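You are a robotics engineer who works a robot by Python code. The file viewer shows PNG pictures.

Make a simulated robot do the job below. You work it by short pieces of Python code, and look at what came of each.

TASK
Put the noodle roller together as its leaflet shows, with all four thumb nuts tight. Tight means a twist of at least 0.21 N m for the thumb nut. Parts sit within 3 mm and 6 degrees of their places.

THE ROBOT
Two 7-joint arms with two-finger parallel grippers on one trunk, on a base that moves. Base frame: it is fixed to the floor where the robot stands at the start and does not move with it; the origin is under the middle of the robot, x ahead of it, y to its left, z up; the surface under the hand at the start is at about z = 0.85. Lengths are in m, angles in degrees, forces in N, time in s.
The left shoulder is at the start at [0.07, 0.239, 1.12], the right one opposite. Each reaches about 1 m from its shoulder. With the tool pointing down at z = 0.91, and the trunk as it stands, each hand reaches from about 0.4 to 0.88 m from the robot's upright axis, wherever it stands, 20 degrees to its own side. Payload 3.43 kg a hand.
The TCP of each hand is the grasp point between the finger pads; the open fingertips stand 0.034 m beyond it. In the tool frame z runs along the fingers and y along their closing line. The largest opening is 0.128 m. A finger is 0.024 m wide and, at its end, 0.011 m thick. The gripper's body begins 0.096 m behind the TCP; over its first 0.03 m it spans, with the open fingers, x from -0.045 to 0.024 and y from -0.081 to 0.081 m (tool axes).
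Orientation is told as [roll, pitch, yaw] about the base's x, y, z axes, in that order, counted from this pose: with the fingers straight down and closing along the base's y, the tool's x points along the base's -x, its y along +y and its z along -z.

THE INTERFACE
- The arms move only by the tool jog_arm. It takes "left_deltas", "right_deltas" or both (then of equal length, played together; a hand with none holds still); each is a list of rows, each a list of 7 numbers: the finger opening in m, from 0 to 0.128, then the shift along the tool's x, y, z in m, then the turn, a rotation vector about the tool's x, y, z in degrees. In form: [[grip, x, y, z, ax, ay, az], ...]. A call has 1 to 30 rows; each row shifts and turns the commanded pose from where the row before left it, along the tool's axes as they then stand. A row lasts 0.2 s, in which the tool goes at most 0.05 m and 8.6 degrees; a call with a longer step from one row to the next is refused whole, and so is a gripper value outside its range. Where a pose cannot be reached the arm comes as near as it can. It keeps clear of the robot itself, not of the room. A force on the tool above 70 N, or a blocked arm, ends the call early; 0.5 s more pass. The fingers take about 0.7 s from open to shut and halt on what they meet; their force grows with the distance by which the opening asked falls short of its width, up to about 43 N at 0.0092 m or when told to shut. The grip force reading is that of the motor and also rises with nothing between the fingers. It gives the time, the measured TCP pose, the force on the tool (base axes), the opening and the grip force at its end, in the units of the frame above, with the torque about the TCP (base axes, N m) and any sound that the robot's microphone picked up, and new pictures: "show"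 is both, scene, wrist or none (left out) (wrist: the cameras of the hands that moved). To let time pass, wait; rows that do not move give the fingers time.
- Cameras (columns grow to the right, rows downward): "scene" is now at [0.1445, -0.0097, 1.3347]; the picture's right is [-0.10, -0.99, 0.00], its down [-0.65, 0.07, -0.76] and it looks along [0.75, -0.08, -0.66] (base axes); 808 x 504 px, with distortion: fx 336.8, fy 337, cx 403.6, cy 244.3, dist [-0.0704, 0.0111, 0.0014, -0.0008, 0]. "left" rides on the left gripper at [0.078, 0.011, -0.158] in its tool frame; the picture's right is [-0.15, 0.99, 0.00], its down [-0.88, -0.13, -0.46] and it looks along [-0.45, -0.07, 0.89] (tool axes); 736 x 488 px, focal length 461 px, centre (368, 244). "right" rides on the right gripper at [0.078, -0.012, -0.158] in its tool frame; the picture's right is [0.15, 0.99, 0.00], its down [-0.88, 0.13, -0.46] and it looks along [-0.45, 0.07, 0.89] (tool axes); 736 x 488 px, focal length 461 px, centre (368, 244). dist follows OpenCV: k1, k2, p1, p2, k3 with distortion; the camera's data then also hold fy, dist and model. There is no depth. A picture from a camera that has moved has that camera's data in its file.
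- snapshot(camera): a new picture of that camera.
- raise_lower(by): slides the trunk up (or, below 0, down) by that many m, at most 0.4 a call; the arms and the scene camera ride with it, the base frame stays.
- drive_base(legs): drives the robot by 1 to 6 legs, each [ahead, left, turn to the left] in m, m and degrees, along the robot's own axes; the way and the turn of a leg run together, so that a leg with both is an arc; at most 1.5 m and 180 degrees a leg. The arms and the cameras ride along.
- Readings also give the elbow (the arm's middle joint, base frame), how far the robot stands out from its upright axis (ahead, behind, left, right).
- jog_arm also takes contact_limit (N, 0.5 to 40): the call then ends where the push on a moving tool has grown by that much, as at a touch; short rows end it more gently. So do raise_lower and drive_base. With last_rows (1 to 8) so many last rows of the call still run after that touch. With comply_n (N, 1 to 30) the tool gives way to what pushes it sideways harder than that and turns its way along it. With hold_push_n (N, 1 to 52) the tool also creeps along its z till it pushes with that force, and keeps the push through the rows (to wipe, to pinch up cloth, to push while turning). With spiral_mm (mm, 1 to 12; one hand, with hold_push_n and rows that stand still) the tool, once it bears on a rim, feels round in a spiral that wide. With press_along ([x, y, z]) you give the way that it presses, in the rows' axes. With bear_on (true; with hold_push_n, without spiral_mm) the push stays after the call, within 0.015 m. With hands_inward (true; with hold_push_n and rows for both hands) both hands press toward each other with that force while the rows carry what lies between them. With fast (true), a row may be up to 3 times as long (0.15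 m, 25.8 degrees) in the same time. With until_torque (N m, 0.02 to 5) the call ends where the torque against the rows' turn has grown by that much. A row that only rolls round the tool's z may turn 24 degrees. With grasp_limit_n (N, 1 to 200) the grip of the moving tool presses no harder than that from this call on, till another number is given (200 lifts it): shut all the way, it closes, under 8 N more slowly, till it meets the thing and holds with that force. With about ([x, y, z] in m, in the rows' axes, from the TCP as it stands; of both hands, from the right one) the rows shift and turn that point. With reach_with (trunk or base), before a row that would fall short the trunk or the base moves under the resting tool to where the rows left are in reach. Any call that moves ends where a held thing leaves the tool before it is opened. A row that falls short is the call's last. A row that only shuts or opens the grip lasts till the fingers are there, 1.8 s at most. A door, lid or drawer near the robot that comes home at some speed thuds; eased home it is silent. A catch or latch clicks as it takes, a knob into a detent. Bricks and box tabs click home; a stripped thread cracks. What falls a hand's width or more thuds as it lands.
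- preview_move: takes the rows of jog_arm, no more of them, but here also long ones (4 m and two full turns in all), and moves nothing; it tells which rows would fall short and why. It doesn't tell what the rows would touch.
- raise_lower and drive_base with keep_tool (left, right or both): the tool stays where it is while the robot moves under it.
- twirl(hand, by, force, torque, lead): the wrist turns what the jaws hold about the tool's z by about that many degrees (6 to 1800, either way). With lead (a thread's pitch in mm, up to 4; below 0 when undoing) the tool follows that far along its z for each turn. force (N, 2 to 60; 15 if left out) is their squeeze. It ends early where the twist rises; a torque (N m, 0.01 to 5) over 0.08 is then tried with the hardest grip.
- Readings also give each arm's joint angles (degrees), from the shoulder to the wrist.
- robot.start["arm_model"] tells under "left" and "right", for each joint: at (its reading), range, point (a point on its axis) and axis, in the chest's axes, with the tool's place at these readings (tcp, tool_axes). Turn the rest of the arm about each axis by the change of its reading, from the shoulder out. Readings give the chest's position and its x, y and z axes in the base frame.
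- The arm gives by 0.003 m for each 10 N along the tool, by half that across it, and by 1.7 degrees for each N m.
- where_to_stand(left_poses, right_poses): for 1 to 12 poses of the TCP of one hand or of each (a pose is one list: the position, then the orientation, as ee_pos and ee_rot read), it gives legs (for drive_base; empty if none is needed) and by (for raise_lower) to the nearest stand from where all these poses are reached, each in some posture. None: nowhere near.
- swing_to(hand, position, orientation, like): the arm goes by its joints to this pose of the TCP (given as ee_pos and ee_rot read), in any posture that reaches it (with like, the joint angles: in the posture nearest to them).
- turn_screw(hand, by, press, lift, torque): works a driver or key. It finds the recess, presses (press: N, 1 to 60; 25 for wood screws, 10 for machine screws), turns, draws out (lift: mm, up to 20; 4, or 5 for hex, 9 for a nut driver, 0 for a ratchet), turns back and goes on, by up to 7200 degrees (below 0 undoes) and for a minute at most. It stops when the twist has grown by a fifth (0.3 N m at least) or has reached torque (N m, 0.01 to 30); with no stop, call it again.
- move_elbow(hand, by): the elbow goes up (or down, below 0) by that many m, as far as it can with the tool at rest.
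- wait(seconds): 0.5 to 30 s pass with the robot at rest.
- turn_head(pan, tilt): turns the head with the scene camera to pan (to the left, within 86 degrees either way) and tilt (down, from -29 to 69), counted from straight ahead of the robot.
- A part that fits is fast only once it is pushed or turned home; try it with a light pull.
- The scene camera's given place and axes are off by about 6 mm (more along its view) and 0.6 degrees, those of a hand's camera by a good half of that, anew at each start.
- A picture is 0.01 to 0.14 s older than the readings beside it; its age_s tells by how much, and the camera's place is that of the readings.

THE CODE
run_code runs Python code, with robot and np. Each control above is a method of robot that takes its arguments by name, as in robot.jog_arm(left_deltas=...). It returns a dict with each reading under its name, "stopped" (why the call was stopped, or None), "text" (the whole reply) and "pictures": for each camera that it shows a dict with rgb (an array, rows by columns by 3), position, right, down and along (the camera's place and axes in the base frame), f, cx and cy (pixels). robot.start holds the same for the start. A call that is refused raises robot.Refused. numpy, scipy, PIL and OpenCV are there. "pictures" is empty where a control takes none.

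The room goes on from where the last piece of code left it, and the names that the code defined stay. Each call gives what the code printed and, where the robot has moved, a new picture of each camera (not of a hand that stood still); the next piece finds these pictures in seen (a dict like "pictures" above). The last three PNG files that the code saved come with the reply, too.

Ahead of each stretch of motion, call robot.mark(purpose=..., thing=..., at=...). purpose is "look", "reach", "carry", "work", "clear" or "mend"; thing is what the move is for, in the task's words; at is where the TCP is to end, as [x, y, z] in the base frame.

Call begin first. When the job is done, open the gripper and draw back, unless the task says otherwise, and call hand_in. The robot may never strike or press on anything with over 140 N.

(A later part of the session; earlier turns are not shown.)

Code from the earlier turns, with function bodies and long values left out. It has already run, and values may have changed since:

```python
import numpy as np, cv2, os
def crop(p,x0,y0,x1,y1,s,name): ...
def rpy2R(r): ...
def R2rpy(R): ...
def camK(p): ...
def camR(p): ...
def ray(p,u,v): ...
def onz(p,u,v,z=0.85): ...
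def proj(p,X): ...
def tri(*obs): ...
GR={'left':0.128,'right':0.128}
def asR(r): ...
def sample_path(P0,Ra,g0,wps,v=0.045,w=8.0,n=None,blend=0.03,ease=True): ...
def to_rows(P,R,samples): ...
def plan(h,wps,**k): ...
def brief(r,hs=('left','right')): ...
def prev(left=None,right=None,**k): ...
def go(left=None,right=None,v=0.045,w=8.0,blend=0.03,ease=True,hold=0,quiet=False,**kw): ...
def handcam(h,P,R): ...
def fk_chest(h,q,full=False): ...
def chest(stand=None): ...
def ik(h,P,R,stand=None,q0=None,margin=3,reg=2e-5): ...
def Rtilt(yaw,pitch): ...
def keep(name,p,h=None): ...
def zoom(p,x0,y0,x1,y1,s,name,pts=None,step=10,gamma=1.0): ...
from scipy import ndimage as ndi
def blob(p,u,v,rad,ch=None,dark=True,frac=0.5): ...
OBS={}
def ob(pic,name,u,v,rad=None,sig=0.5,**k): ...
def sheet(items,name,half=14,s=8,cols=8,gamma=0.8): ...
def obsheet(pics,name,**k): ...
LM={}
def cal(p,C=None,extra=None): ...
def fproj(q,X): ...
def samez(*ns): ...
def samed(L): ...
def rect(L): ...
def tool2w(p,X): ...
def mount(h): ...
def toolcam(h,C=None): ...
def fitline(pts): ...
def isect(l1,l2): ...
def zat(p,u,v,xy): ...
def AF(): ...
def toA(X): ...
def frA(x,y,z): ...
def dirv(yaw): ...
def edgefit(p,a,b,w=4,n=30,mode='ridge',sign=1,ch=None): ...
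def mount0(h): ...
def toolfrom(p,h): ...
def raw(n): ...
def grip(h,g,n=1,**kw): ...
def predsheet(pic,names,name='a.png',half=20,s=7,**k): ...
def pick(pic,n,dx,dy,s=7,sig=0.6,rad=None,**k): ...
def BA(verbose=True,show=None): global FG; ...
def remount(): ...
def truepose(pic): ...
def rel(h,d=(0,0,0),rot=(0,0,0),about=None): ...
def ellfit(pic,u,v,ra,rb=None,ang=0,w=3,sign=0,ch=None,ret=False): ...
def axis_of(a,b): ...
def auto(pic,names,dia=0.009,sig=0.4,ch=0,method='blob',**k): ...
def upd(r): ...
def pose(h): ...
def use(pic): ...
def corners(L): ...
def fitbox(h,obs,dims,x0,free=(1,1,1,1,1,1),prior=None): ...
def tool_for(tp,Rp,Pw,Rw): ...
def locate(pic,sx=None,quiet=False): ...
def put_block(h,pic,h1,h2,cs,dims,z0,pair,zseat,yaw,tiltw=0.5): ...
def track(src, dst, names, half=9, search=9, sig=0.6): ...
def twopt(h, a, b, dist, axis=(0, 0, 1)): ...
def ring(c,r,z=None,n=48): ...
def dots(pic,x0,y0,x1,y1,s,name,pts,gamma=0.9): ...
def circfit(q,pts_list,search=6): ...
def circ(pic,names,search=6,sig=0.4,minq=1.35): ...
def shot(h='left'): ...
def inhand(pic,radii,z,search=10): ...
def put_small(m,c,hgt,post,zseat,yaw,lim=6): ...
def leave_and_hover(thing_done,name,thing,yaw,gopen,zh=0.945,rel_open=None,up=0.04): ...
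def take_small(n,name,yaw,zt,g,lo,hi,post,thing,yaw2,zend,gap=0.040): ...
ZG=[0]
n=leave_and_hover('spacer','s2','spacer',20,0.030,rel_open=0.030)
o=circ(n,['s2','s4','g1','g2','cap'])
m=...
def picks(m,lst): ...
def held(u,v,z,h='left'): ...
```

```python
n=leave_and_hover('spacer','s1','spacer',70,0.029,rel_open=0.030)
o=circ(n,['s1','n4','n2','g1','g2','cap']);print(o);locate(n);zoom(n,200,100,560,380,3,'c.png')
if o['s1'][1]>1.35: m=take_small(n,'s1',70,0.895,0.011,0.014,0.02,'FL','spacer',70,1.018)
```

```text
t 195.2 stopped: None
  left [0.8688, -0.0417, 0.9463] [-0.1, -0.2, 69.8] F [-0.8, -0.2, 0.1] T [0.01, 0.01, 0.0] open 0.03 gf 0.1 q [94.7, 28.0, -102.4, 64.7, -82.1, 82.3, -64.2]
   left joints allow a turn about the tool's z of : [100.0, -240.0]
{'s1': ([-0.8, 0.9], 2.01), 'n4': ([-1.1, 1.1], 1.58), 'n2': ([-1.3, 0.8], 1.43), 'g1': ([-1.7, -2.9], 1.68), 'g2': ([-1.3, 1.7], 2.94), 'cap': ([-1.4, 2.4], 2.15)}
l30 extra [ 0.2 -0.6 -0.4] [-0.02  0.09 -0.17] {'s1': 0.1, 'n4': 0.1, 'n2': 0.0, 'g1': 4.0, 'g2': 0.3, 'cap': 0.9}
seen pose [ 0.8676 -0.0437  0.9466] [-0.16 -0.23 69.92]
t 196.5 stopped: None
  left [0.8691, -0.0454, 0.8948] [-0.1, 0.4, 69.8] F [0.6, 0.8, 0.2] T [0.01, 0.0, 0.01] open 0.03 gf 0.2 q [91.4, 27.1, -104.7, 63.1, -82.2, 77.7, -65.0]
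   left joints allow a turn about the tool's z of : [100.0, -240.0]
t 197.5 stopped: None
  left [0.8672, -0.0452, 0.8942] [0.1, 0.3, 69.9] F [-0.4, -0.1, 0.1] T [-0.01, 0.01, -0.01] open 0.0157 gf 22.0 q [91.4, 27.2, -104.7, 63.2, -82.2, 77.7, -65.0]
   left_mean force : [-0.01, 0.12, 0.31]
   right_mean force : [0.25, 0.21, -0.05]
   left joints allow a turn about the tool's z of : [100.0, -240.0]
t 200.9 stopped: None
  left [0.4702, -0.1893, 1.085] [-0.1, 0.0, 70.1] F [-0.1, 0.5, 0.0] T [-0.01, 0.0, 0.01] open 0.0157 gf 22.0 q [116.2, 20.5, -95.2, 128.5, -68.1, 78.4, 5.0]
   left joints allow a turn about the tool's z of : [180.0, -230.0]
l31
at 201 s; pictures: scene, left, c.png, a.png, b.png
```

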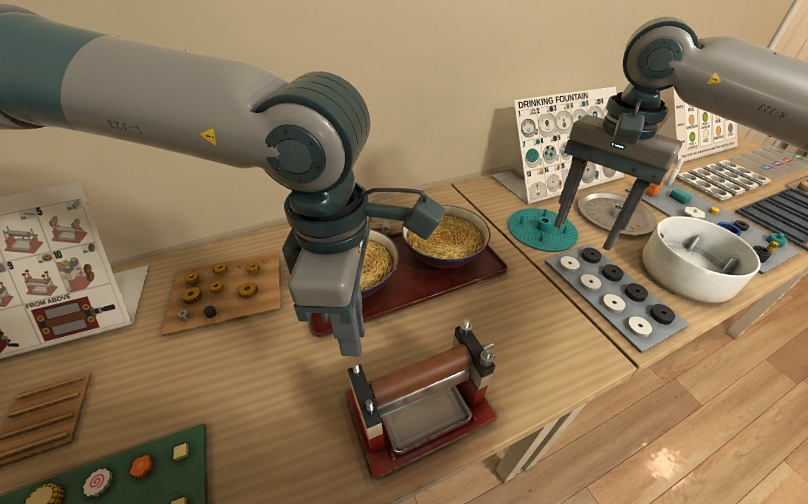

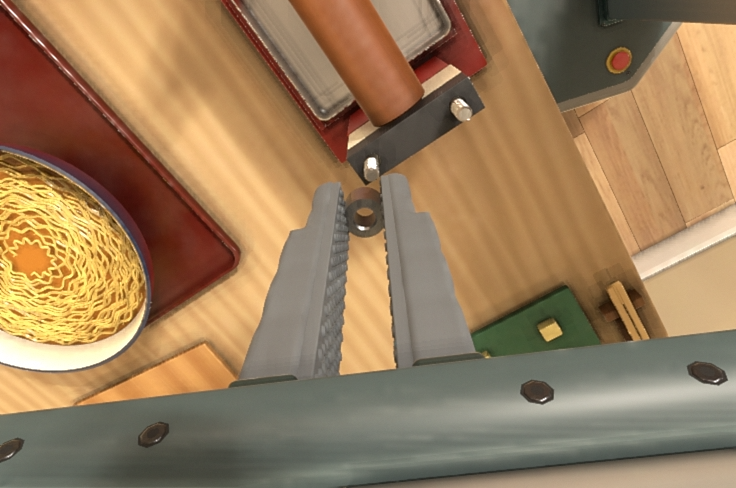

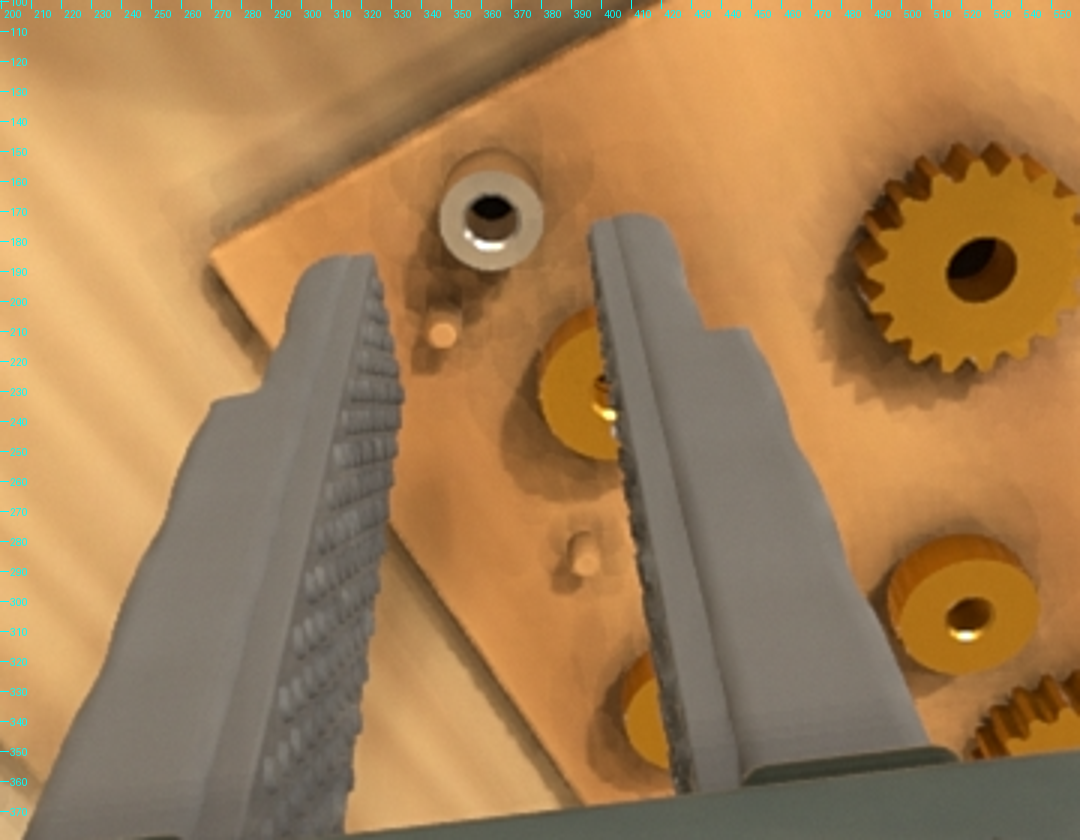

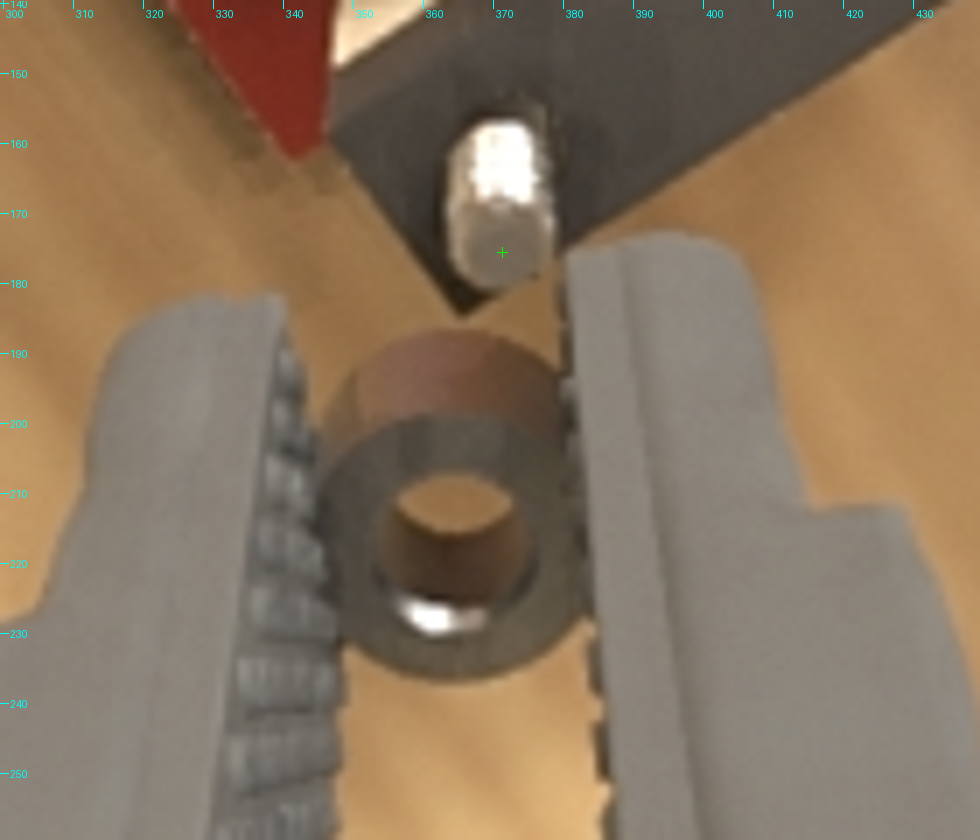

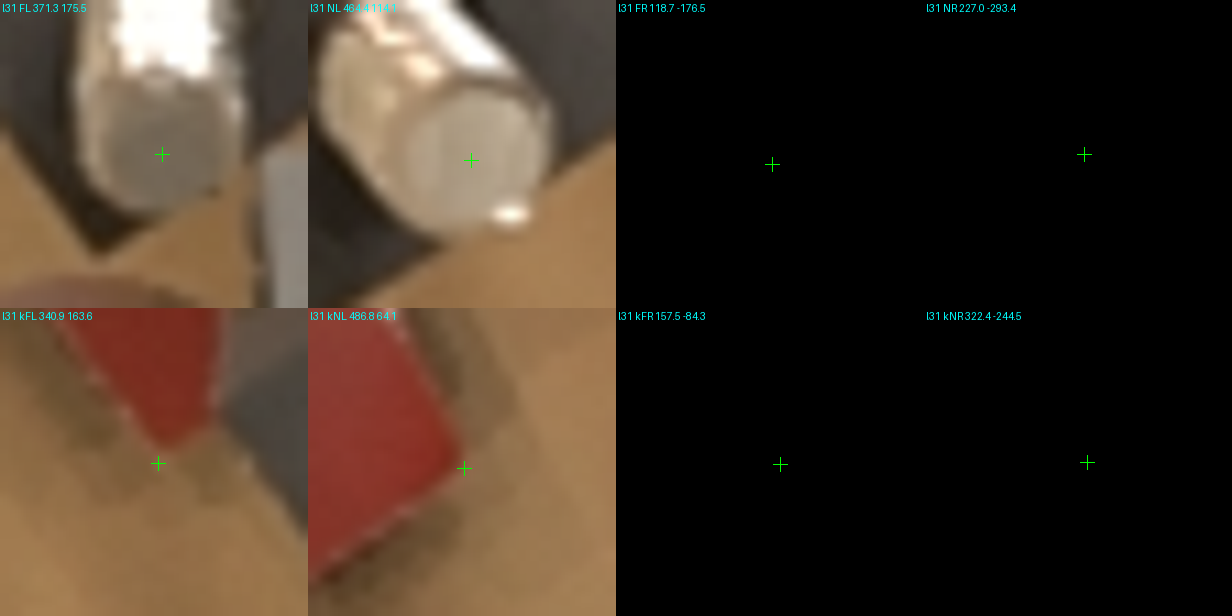

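```python
OBS.pop(('l30','g1'),None)
picks(m,[('FL',1,-8),('NL',3,-3),('kFL',8,-9),('kNL',4,-6)])
r=put_small(m,held(364.5,217.8,0.023),0.014,'FL',0.9802,70,lim=8)
if r['left_ee_pos'][2]<1.021:
    n=leave_and_hover('spacer','s4','spacer',25,0.030,rel_open=0.030)
    o=circ(n,['s4','g1','g2','cap']);print(o);locate(n)
    if o['s4'][1]>1.35: m=take_small(n,'s4',25,0.895,0.011,0.014,0.02,'NL','spacer',40,1.018)
```

```text
in hand [-1.72 -0.15 23.  ]
l31 extra [ 0.1  0.  -0.1] [-0.07 -0.03 -0.08] {'FL': 0.2, 'NL': 0.2, 'kFL': 0.5, 'kNL': 0.1}
seen pose [ 0.4699 -0.1897  1.0855] [-0.05  0.04 70.04]
aim [ 0.4668 -0.1879  1.0481] seat at 1.0171999999999999
t 202.1 stopped: None
  left [0.4673, -0.1874, 1.0479] [-0.2, 0.0, 70.1] F [0.1, -0.6, -0.5] T [-0.01, 0.0, -0.01] open 0.0157 gf 22.2 q [112.9, 20.0, -97.9, 130.9, -73.5, 76.4, 7.8]
   left joints allow a turn about the tool's z of : [180.0, -220.0]
t 204.6 stopped: stopped in row 9 (left hand): the force on the tool changed by as much as was asked; the commanded pose now lies on the row's line, as far along as the tool got
  left [0.4672, -0.1867, 1.0199] [-0.1, 0.0, 70.1] F [1.2, 0.0, -0.1] T [-0.05, -0.03, 0.01] open 0.0157 gf 23.0 q [110.6, 19.3, -100.6, 132.0, -77.8, 74.6, 9.5]
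   left joints allow a turn about the tool's z of : [180.0, -220.0]
   stopped in row 9 (left hand) : the force on the tool changed by as much as was asked; the commanded pose now lies on the row's line, as far along as the tool got
t 208.8 stopped: None
  left [0.7627, 0.137, 0.9452] [0.2, -0.1, 25.0] F [1.0, 0.2, -0.9] T [0.0, 0.02, 0.05] open 0.0298 gf 0.1 q [98.0, 56.2, -104.3, 94.6, -86.5, 82.1, -107.2]
   left joints allow a turn about the tool's z of : [60.0, -280.0]
{'s4': ([0.7, -0.1], 2.1), 'g1': ([-1.0, -3.8], 1.31), 'g2': ([0.1, -0.5], 2.86), 'cap': ([-0.3, 0.4], 1.82)}
l32 extra [-0.  -0.1  0.2] [-0.01 -0.02 -0.06] {'s4': 0.5, 'g2': 0.3, 'cap': 0.7}
seen pose [0.7611 0.1359 0.9455] [ 0.22 -0.14 24.95]
t 210.3 stopped: None
  left [0.7618, 0.1353, 0.8955] [-0.1, 0.3, 25.0] F [0.9, 0.4, 0.2] T [-0.03, -0.02, 0.0] open 0.0298 gf 0.0 q [93.0, 55.7, -104.8, 93.6, -88.8, 77.5, -107.3]
   left joints allow a turn about the tool's z of : [60.0, -280.0]
t 211.0 stopped: None
  left [0.7618, 0.1356, 0.8954] [-0.1, 0.4, 25.0] F [0.2, 0.1, -0.3] T [0.01, 0.01, -0.01] open 0.0164 gf 24.0 q [93.0, 55.7, -104.8, 93.5, -88.8, 77.5, -107.3]
   left_mean force : [0.08, -0.02, 0.16]
   right_mean force : [-0.04, 0.31, 0.27]
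   left joints allow a turn about the tool's z of : [60.0, -280.0]
t 214.6 stopped: None
  left [0.4121, -0.193, 1.0833] [0.1, -0.1, 39.9] F [-0.2, 0.0, -0.3] T [-0.01, -0.01, -0.04] open 0.0164 gf 24.3 q [118.7, 15.7, -93.7, 134.6, -66.9, 74.4, -15.1]
   left joints allow a turn about the tool's z of : [170.0, -270.0]
l33
at 215 s; pictures: scene, left, a.png, b.png
```

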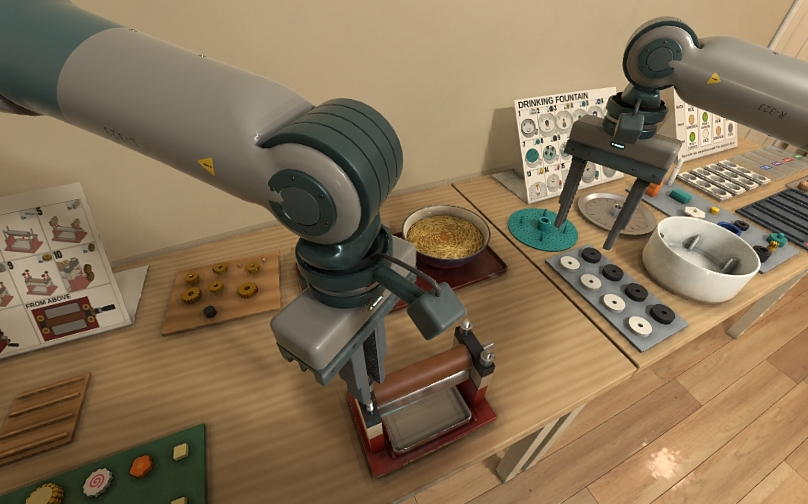

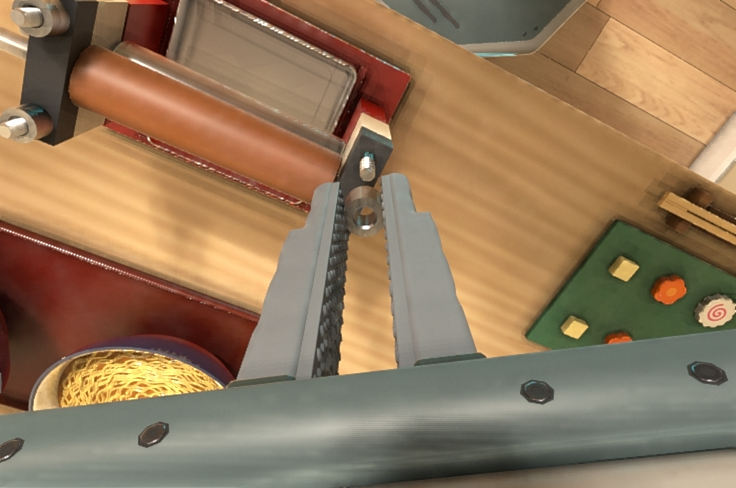

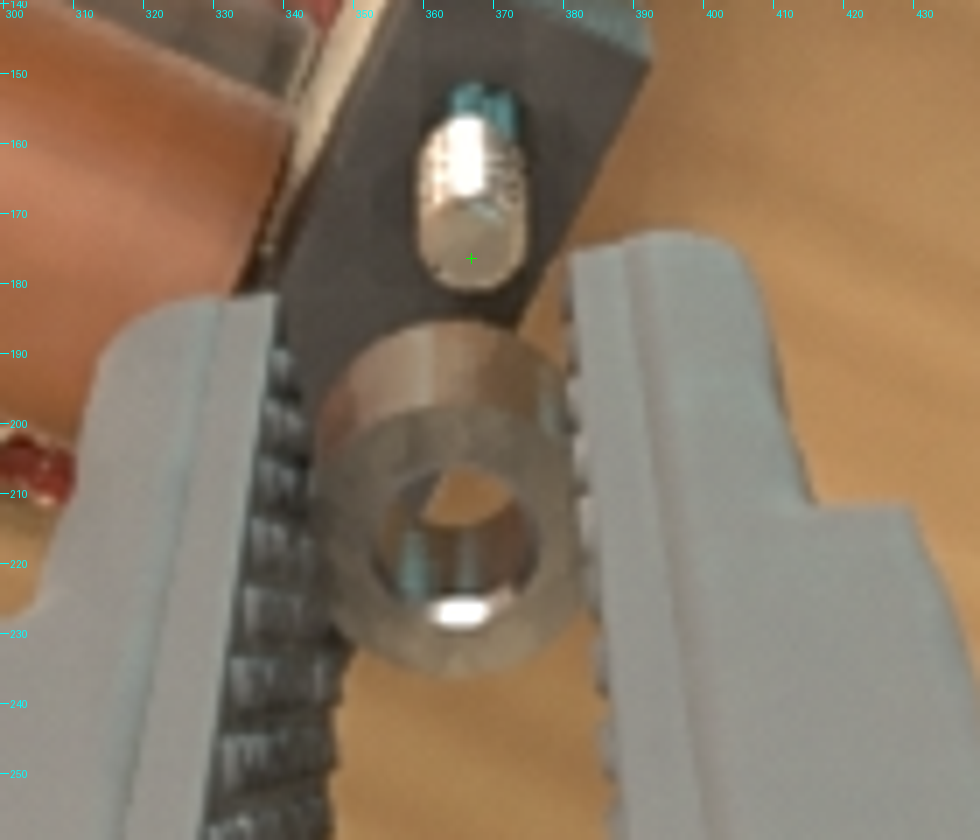

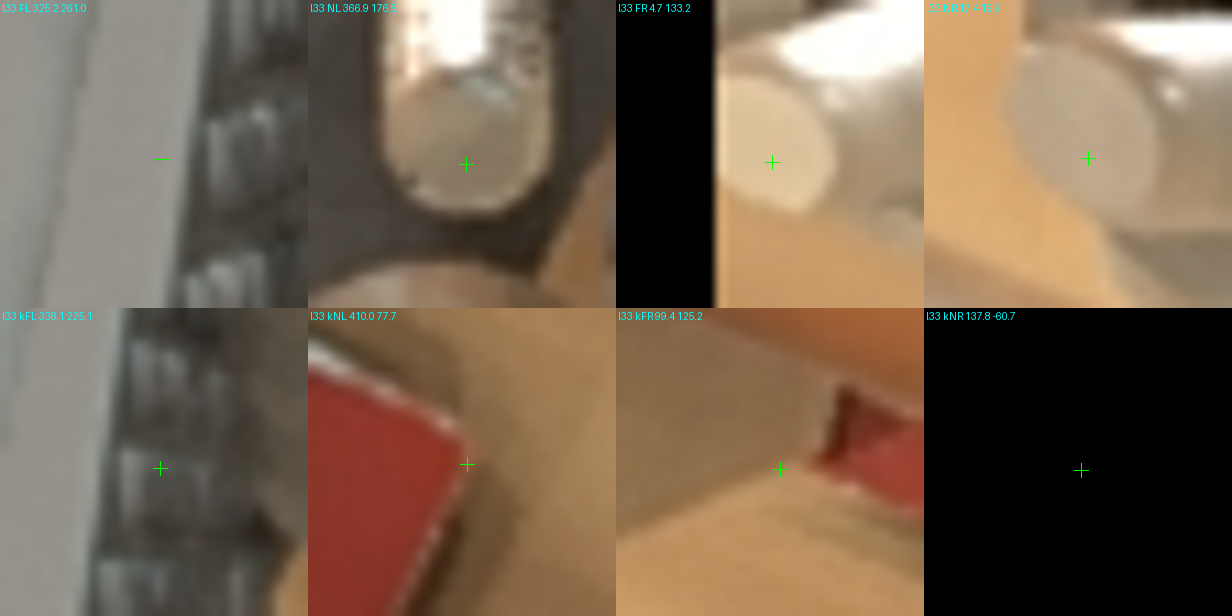

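```python
picks(m,[('NL',0,-14),('FR',-3,-21),('NR',-5,-27),('kNL',8,-27)])
r=put_small(m,held(364.6,217,0.024),0.014,'NL',0.9802,40,lim=8)
q=cal('l7');d=(q['position']-LM['NR'])*[1,1,0];d/=np.linalg.norm(d);side=np.cross([0,0,1],d)
zs=np.arange(0.980,1.008,0.00005);g=q['rgb'].astype(float).mean(2)
import matplotlib;matplotlib.use('Agg');import matplotlib.pyplot as plt
fig,ax=plt.subplots(figsize=(12,4))
for a in(-40,-25,25,45):
    dd=d*np.cos(np.radians(a))+side*np.sin(np.radians(a));uv=fproj(q,np.c_[np.tile((LM['NR']+0.004*dd)[:2],(len(zs),1)),zs]);pr=ndi.map_coordinates(g,[uv[:,1],uv[:,0]],order=1);ax.plot(zs*1e3,pr)
    s=pr[(zs>0.992)&(zs<1.003)];s=s-ndi.gaussian_filter1d(s,15);F=np.abs(np.fft.rfft(s*np.hanning(len(s)),8192));fr=np.fft.rfftfreq(8192,0.05);print(a,'pitch',1/fr[np.argmax(F*(fr>0.3))])
ax.grid();fig.savefig('a.png')
```

```text
in hand [-1.8  -0.12 24.  ]
l33 extra [ 0.1 -0.   0.2] [-0.18 -0.02 -0.07] {'NL': 0.2, 'FR': 0.1, 'NR': 0.1, 'kNL': 0.9}
seen pose [ 0.4116 -0.1945  1.0832] [ 0.09 -0.3  39.92]
aim [ 0.4105 -0.1935  1.0491] seat at 1.0182
t 216.7 stopped: None
  left [0.4114, -0.1912, 1.0484] [-0.2, 0.2, 40.0] F [-0.4, 0.4, 0.9] T [0.02, 0.0, 0.01] open 0.0164 gf 24.6 q [115.3, 15.1, -96.8, 136.9, -72.9, 72.5, -12.1]
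   left joints allow a turn about the tool's z of : [170.0, -270.0]
t 219.1 stopped: stopped in row 9 (left hand): the force on the tool changed by as much as was asked; the commanded pose now lies on the row's line, as far along as the tool got
  left [0.4106, -0.1918, 1.0194] [-0.2, 0.2, 40.0] F [-0.9, -0.9, 0.0] T [-0.02, 0.04, -0.01] open 0.0164 gf 23.8 q [113.2, 14.0, -99.9, 137.9, -77.6, 70.8, -10.0]
   left joints allow a turn about the tool's z of : [160.0, -260.0]
   stopped in row 9 (left hand) : the force on the tool changed by as much as was asked; the commanded pose now lies on the row's line, as far along as the tool got
Traceback (most recent call last):
  File "code86", line 6, in <module>
    import matplotlib;matplotlib.use('Agg');import matplotlib.pyplot as plt
    ^^^^^^^^^^^^^^^^^
ModuleNotFoundError: No module named 'matplotlib'
at 219 s; pictures: scene, left
```

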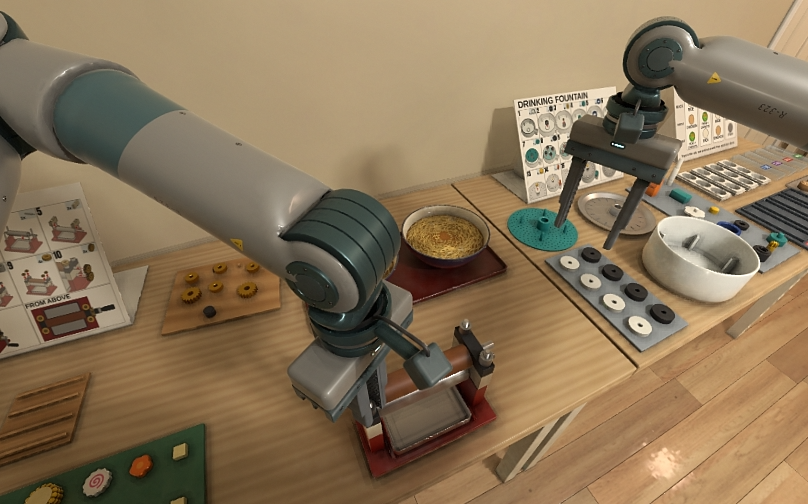

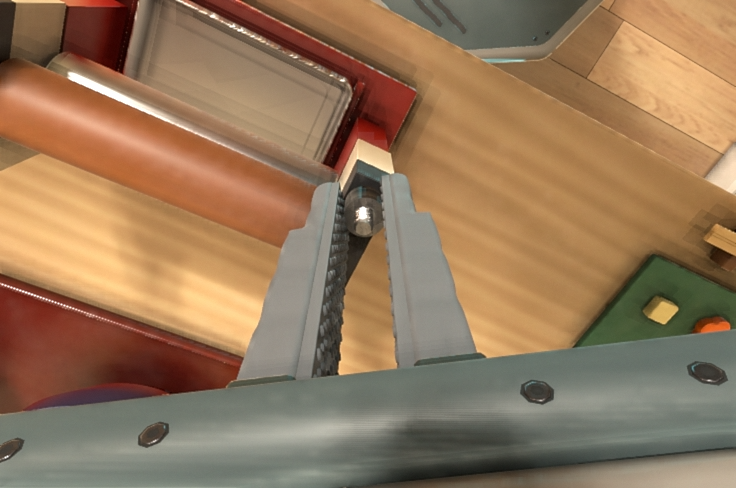

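```python
for a in(-50,-35,-20,20,35,50):
    dd=d*np.cos(np.radians(a))+side*np.sin(np.radians(a));uv=fproj(q,np.c_[np.tile((LM['NR']+0.004*dd)[:2],(len(zs),1)),zs]);pr=ndi.map_coordinates(g,[uv[:,1],uv[:,0]],order=1)
    s=pr[(zs>0.991)&(zs<1.003)];s=s-ndi.gaussian_filter1d(s,15);F=np.abs(np.fft.rfft(s*np.hanning(len(s)),8192));fr=np.fft.rfftfreq(8192,0.05);print(a,'pitch',1/fr[np.argmax(F*(fr>0.3))])
zoom('l7',340,230,480,430,5,'a.png',pts=fproj(q,[LM['NR']+0.004*d-[0,0,k*0.002] for k in range(12)]))
n=leave_and_hover('spacer','n3','thumb nut',58,0.040,rel_open=0.030)
o=circ(n,['n3','n4','n1','g1','g2','cap']);print(o);locate(n);zoom(n,200,100,560,380,3,'c.png')
```

```text
-50 pitch 1.2412121212121212
-35 pitch 2.9681159420289855
-20 pitch 0.40196270853778215
20 pitch 1.2962025316455696
35 pitch 1.3086261980830671
50 pitch 1.244984802431611
t 223.4 stopped: None
  left [0.8225, 0.0752, 0.9466] [0.2, -0.2, 57.9] F [0.5, -0.1, 0.3] T [0.02, 0.0, -0.02] open 0.0393 gf 0.1 q [99.9, 43.8, -109.2, 80.9, -81.2, 79.0, -76.7]
   left joints allow a turn about the tool's z of : [90.0, -250.0]
{'n3': ([0.2, -0.8], 1.98), 'n4': ([1.0, -1.0], 2.22), 'n1': ([-0.1, -1.4], 2.11), 'g1': ([-6.6, 2.3], 1.59), 'g2': ([0.4, -1.1], 2.75), 'cap': ([1.2, -0.4], 1.81)}
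l34 extra [ 0.1 -0.  -0.2] [-0.09 -0.02 -0.22] {'n3': 0.1, 'n4': 0.6, 'n1': 0.7, 'g1': 7.1, 'g2': 0.4, 'cap': 0.7}
at 223 s; pictures: scene, left, a.png, c.png
```

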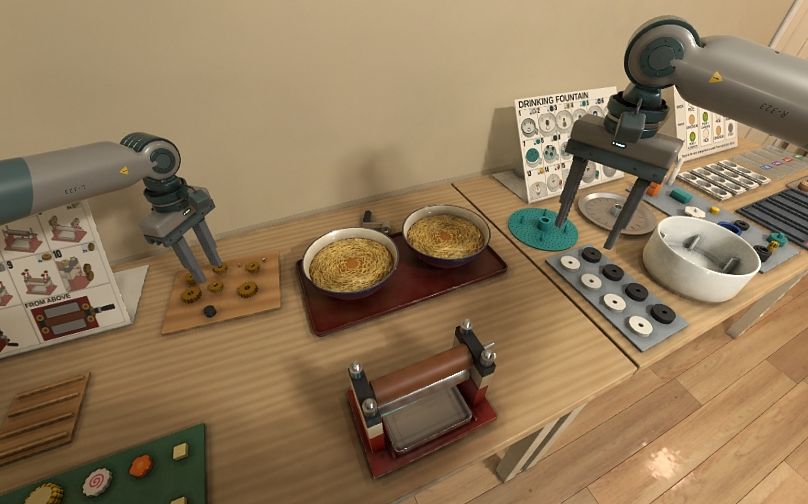

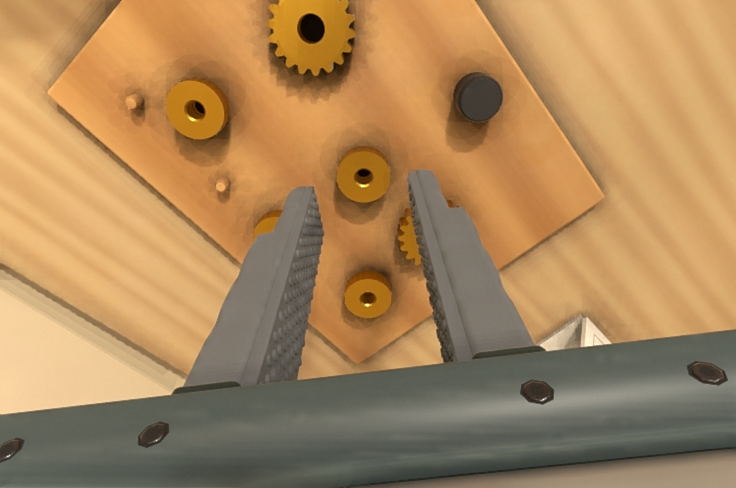

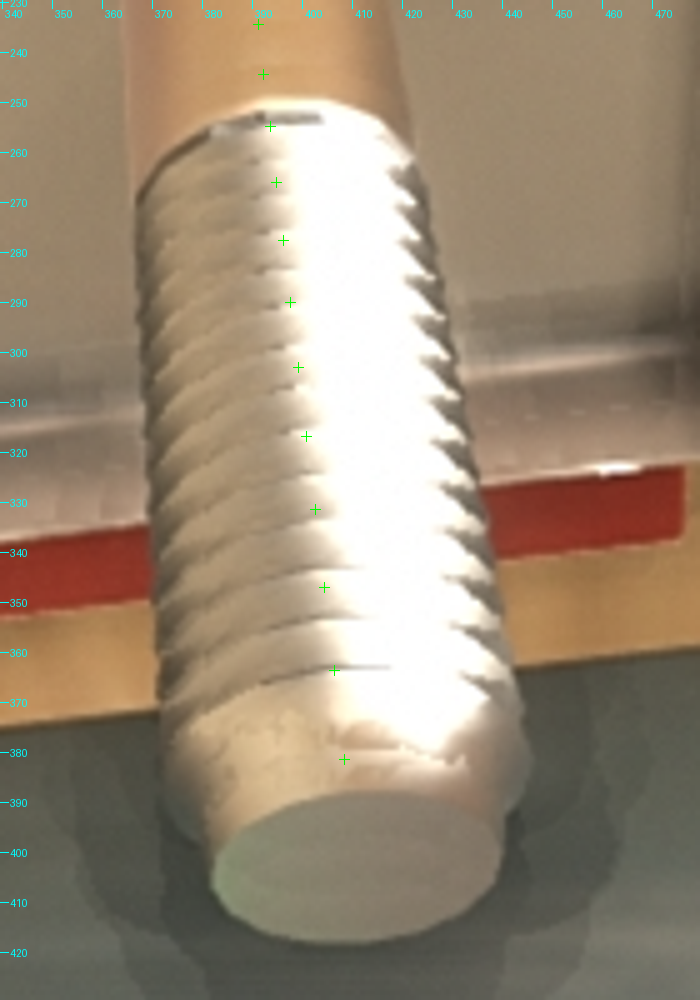

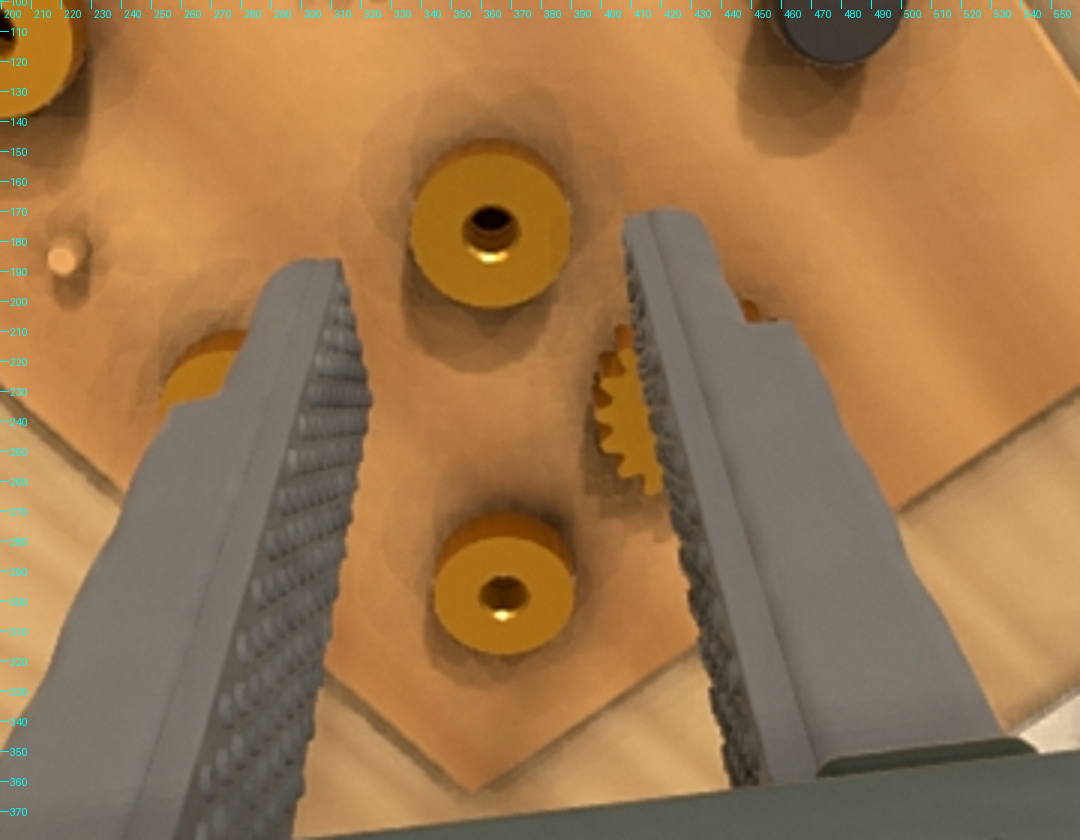

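```python
OBS.pop((n,'g1'),None);locate(n)
def take_nut(n,name,yaw,post,yaw2,zt=0.895,gap=0.045):
    use(n);c=LM[name]+0.0012*dirv(yaw)
    r=go(left=[([c[0],c[1],zt],[0,0,yaw])],v=0.02)
    k=shot();zh=pose('left')[0][2]-LM[name][2];ch=inhand(k,[.014,.004],zh)
    dx=float(np.clip(ch[0],-0.002,0.002)) if abs(ch[0])>0.0007 else 0.
    r=upd(robot.jog_arm(left_deltas=[[0.034,dx,0,0,0,0,0],[0.021,0,0,0,0,0,0],[0.021,0,0,0,0,0,0]]));GR['left']=0.021;brief(r,['left'])
    if not 0.024<r['left_opening']<0.03: print('odd opening');return
    P,R=pose('left');T=LM[post];Pe=np.array([T[0],T[1],T[2]+gap+(zt-0.857)]);ZG[0]=P[2]-LM[name][2]
    d=(Pe-P)*[1,1,0];d/=np.linalg.norm(d)
    wl=[(P+[0,0,0.05],R),(P+d*0.17+[0,0,Pe[2]+0.02-P[2]],[0,0,(yaw+yaw2)/2]),(Pe+[0,0,0.025],[0,0,yaw2]),(Pe,[0,0,yaw2])]
    robot.mark(purpose='carry',thing='thumb nut',at=[T[0],T[1],1.043])
    r=go(left=wl)
    m=shot();q=cal(m);zoom(m,300,140,440,260,7,'a.png',pts=fproj(q,T),gamma=0.9)
    predsheet(m,['FL','NL','FR','NR','kFL','kNL','kFR','kNR'],'b.png',half=14,s=11,cols=4,gamma=0.9);print(m,ZG[0]);inhand(m,[.014,.004],ZG[0]);return m
m=take_nut(n,'n3',58,'FR',110)
```

```text
l34 extra [ 0.  -0.1 -0.2] [-0.13 -0.04 -0.13] {'n3': 0.2, 'n4': 0.4, 'n1': 0.5, 'g2': 0.4, 'cap': 0.6}
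seen pose [0.8219 0.0734 0.947 ] [ 0.06 -0.31 57.99]
t 224.7 stopped: None
  left [0.8255, 0.0769, 0.8939] [0.1, 0.2, 58.0] F [-0.2, 0.2, -0.2] T [0.0, -0.01, 0.0] open 0.0393 gf 0.1 q [95.0, 43.3, -109.4, 78.9, -83.0, 74.9, -77.8]
   left joints allow a turn about the tool's z of : [90.0, -250.0]
in hand [ 1.84  0.86 22.6 ] [365.7 210.1] 1.19
t 225.5 stopped: None
  left [0.8264, 0.0756, 0.8931] [-0.2, 0.2, 58.0] F [0.1, -0.4, -0.8] T [0.02, -0.03, -0.02] open 0.0265 gf 26.0 q [95.0, 43.3, -109.4, 79.4, -83.3, 74.6, -77.3]
   left_mean force : [0.49, -0.32, 0.29]
   right_mean force : [0.03, 0.06, -0.15]
   left joints allow a turn about the tool's z of : [90.0, -250.0]
t 226.9 stopped: stopped in row 5 (left hand): the held thing left the tool; the commanded pose is now the measured one
  left [0.8028, 0.0467, 0.9813] [-0.1, 0.2, 64.3] F [0.6, 0.2, 0.1] T [-0.04, 0.03, 0.04] open 0.0204 gf 0.0 q [102.7, 43.5, -107.4, 86.1, -80.3, 81.8, -65.1]
   left joints allow a turn about the tool's z of : [100.0, -240.0]
   stopped in row 5 (left hand) : the held thing left the tool; the commanded pose is now the measured one
l36 0.021803190602984635
in hand [-1.04 -1.04 21.8 ] [362.2 217.8] 1.09
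at 227 s; pictures: scene, left, a.png, b.png
```

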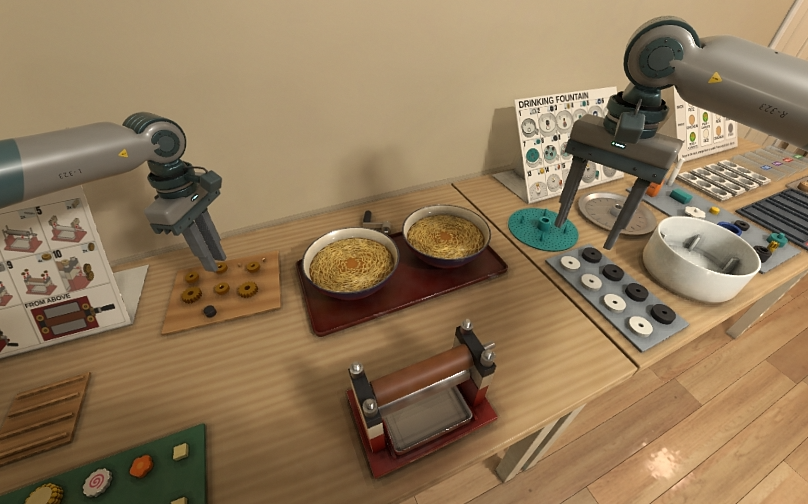

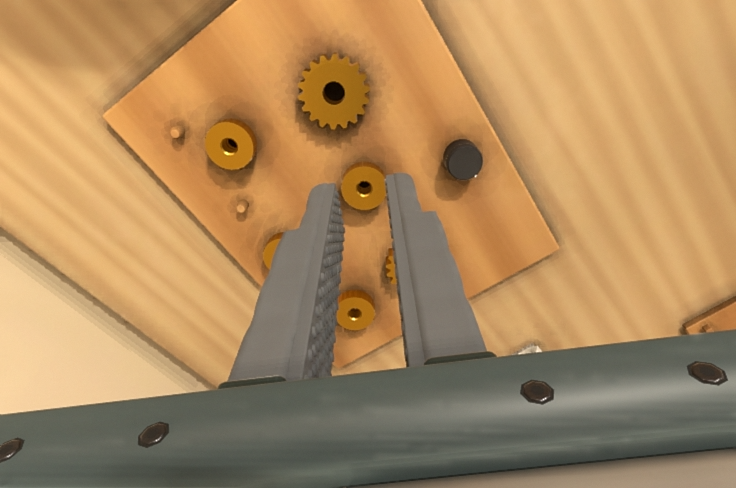

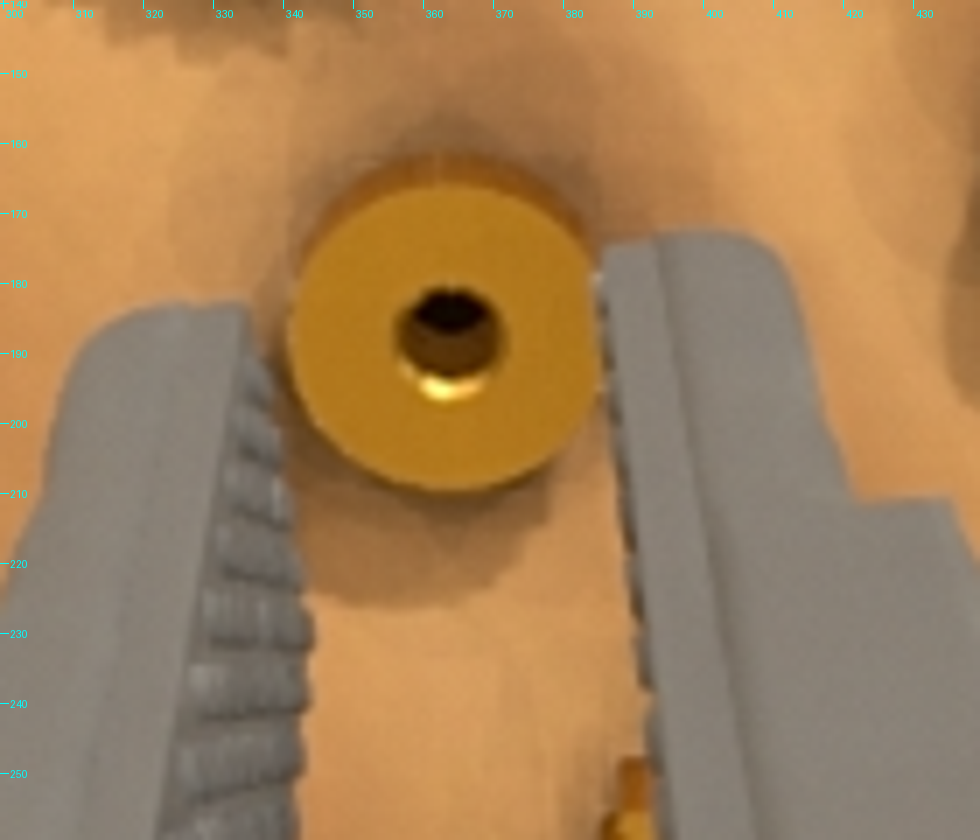

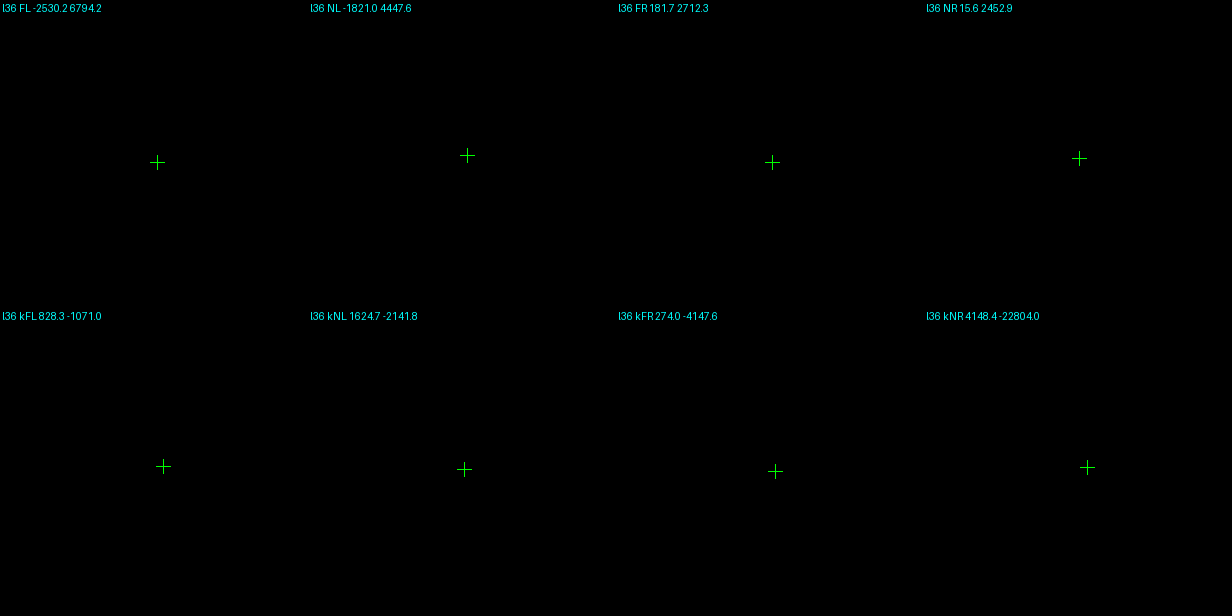

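```python
print(r['text'])
keep('s9',seen['scene'])
zoom('l35',300,140,440,270,7,'a.png',gamma=0.9);zoom('s9',170,255,290,325,10,'b.png',gamma=0.8)
o=circ('l36',['n4','n1','g2','cap']);print(o);locate('l36');q=cal('l36')
print(onz(q,363.5,187.7,0.8713),LM['n3'])
d_,s_=circfit(q,[fproj(q,ring(onz(q,363.5,187.7,0.8713),.014))],3);print(d_,s_)
dots('l36',200,100,420,240,6,'c.png',fproj(q,np.vstack([ring(onz(q,363.5,187.7,0.8713),.014),ring(LM['n3'],.014),ring(LM['n4'],.014)])))
```

```text
clock: 219.1
left_ee_pos: [0.4106, -0.1918, 1.0194]
left_ee_rot: [-0.2, 0.2, 40.0]
left_force: [-0.9, -0.9, 0.0]
left_ft_torque: [-0.02, 0.04, -0.01]
left_opening: 0.0164
left_gripper_force: 23.8
left_joint angles: [113.2, 14.0, -99.9, 137.9, -77.6, 70.8, -10.0]
left_elbow: [0.5885, 0.0755, 1.3597]
right_ee_pos: [0.5397, -0.5829, 1.1085]
right_ee_rot: [0.4, 0.5, -60.1]
right_force: [0.0, -0.5, -0.7]
right_ft_torque: [-0.02, 0.0, 0.0]
right_opening: 0.0702
right_gripper_force: 0.0
right_joint angles: [107.8, 59.6, -89.7, 111.3, -75.6, 100.6, -77.0]
right_elbow: [0.2692, -0.787, 1.2748]
left joints allow a turn about the tool's z of: [160.0, -260.0]
trunk travel left (down, up): [-0.679, 0.261]
robot x, y, heading: [0.0759, -0.1458, -10.4]
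stands out: [0.596, 0.299, 0.389, 0.668]
chest position: [0.0829, -0.1498, 1.1995]
chest axes: [[0.9841, -0.1776, -0.0037], [0.1776, 0.9841, 0.0015], [0.0034, -0.0021, 1.0]]
head pan, tilt: [-6.0, 40.7]
stopped in row 9 (left hand): the force on the tool changed by as much as was asked; the commanded pose now lies on the row's line, as far along as the tool got
{'n4': ([-0.3, -0.2], 2.11), 'n1': ([-1.1, -0.7], 1.87), 'g2': ([-0.9, -0.0], 2.77), 'cap': ([-0.7, 0.3], 1.75)}
l36 extra [ 0.2 -0.1 -0.4] [-0.04  0.07 -0.09] {'n4': 0.3, 'n1': 0.4, 'g2': 0.3, 'cap': 0.3}
[0.8136 0.0612 0.8713] [0.8236 0.075  0.8713]
[0.2 0.4] 1.4573286729355868
at 227 s; pictures: a.png, b.png, c.png
```

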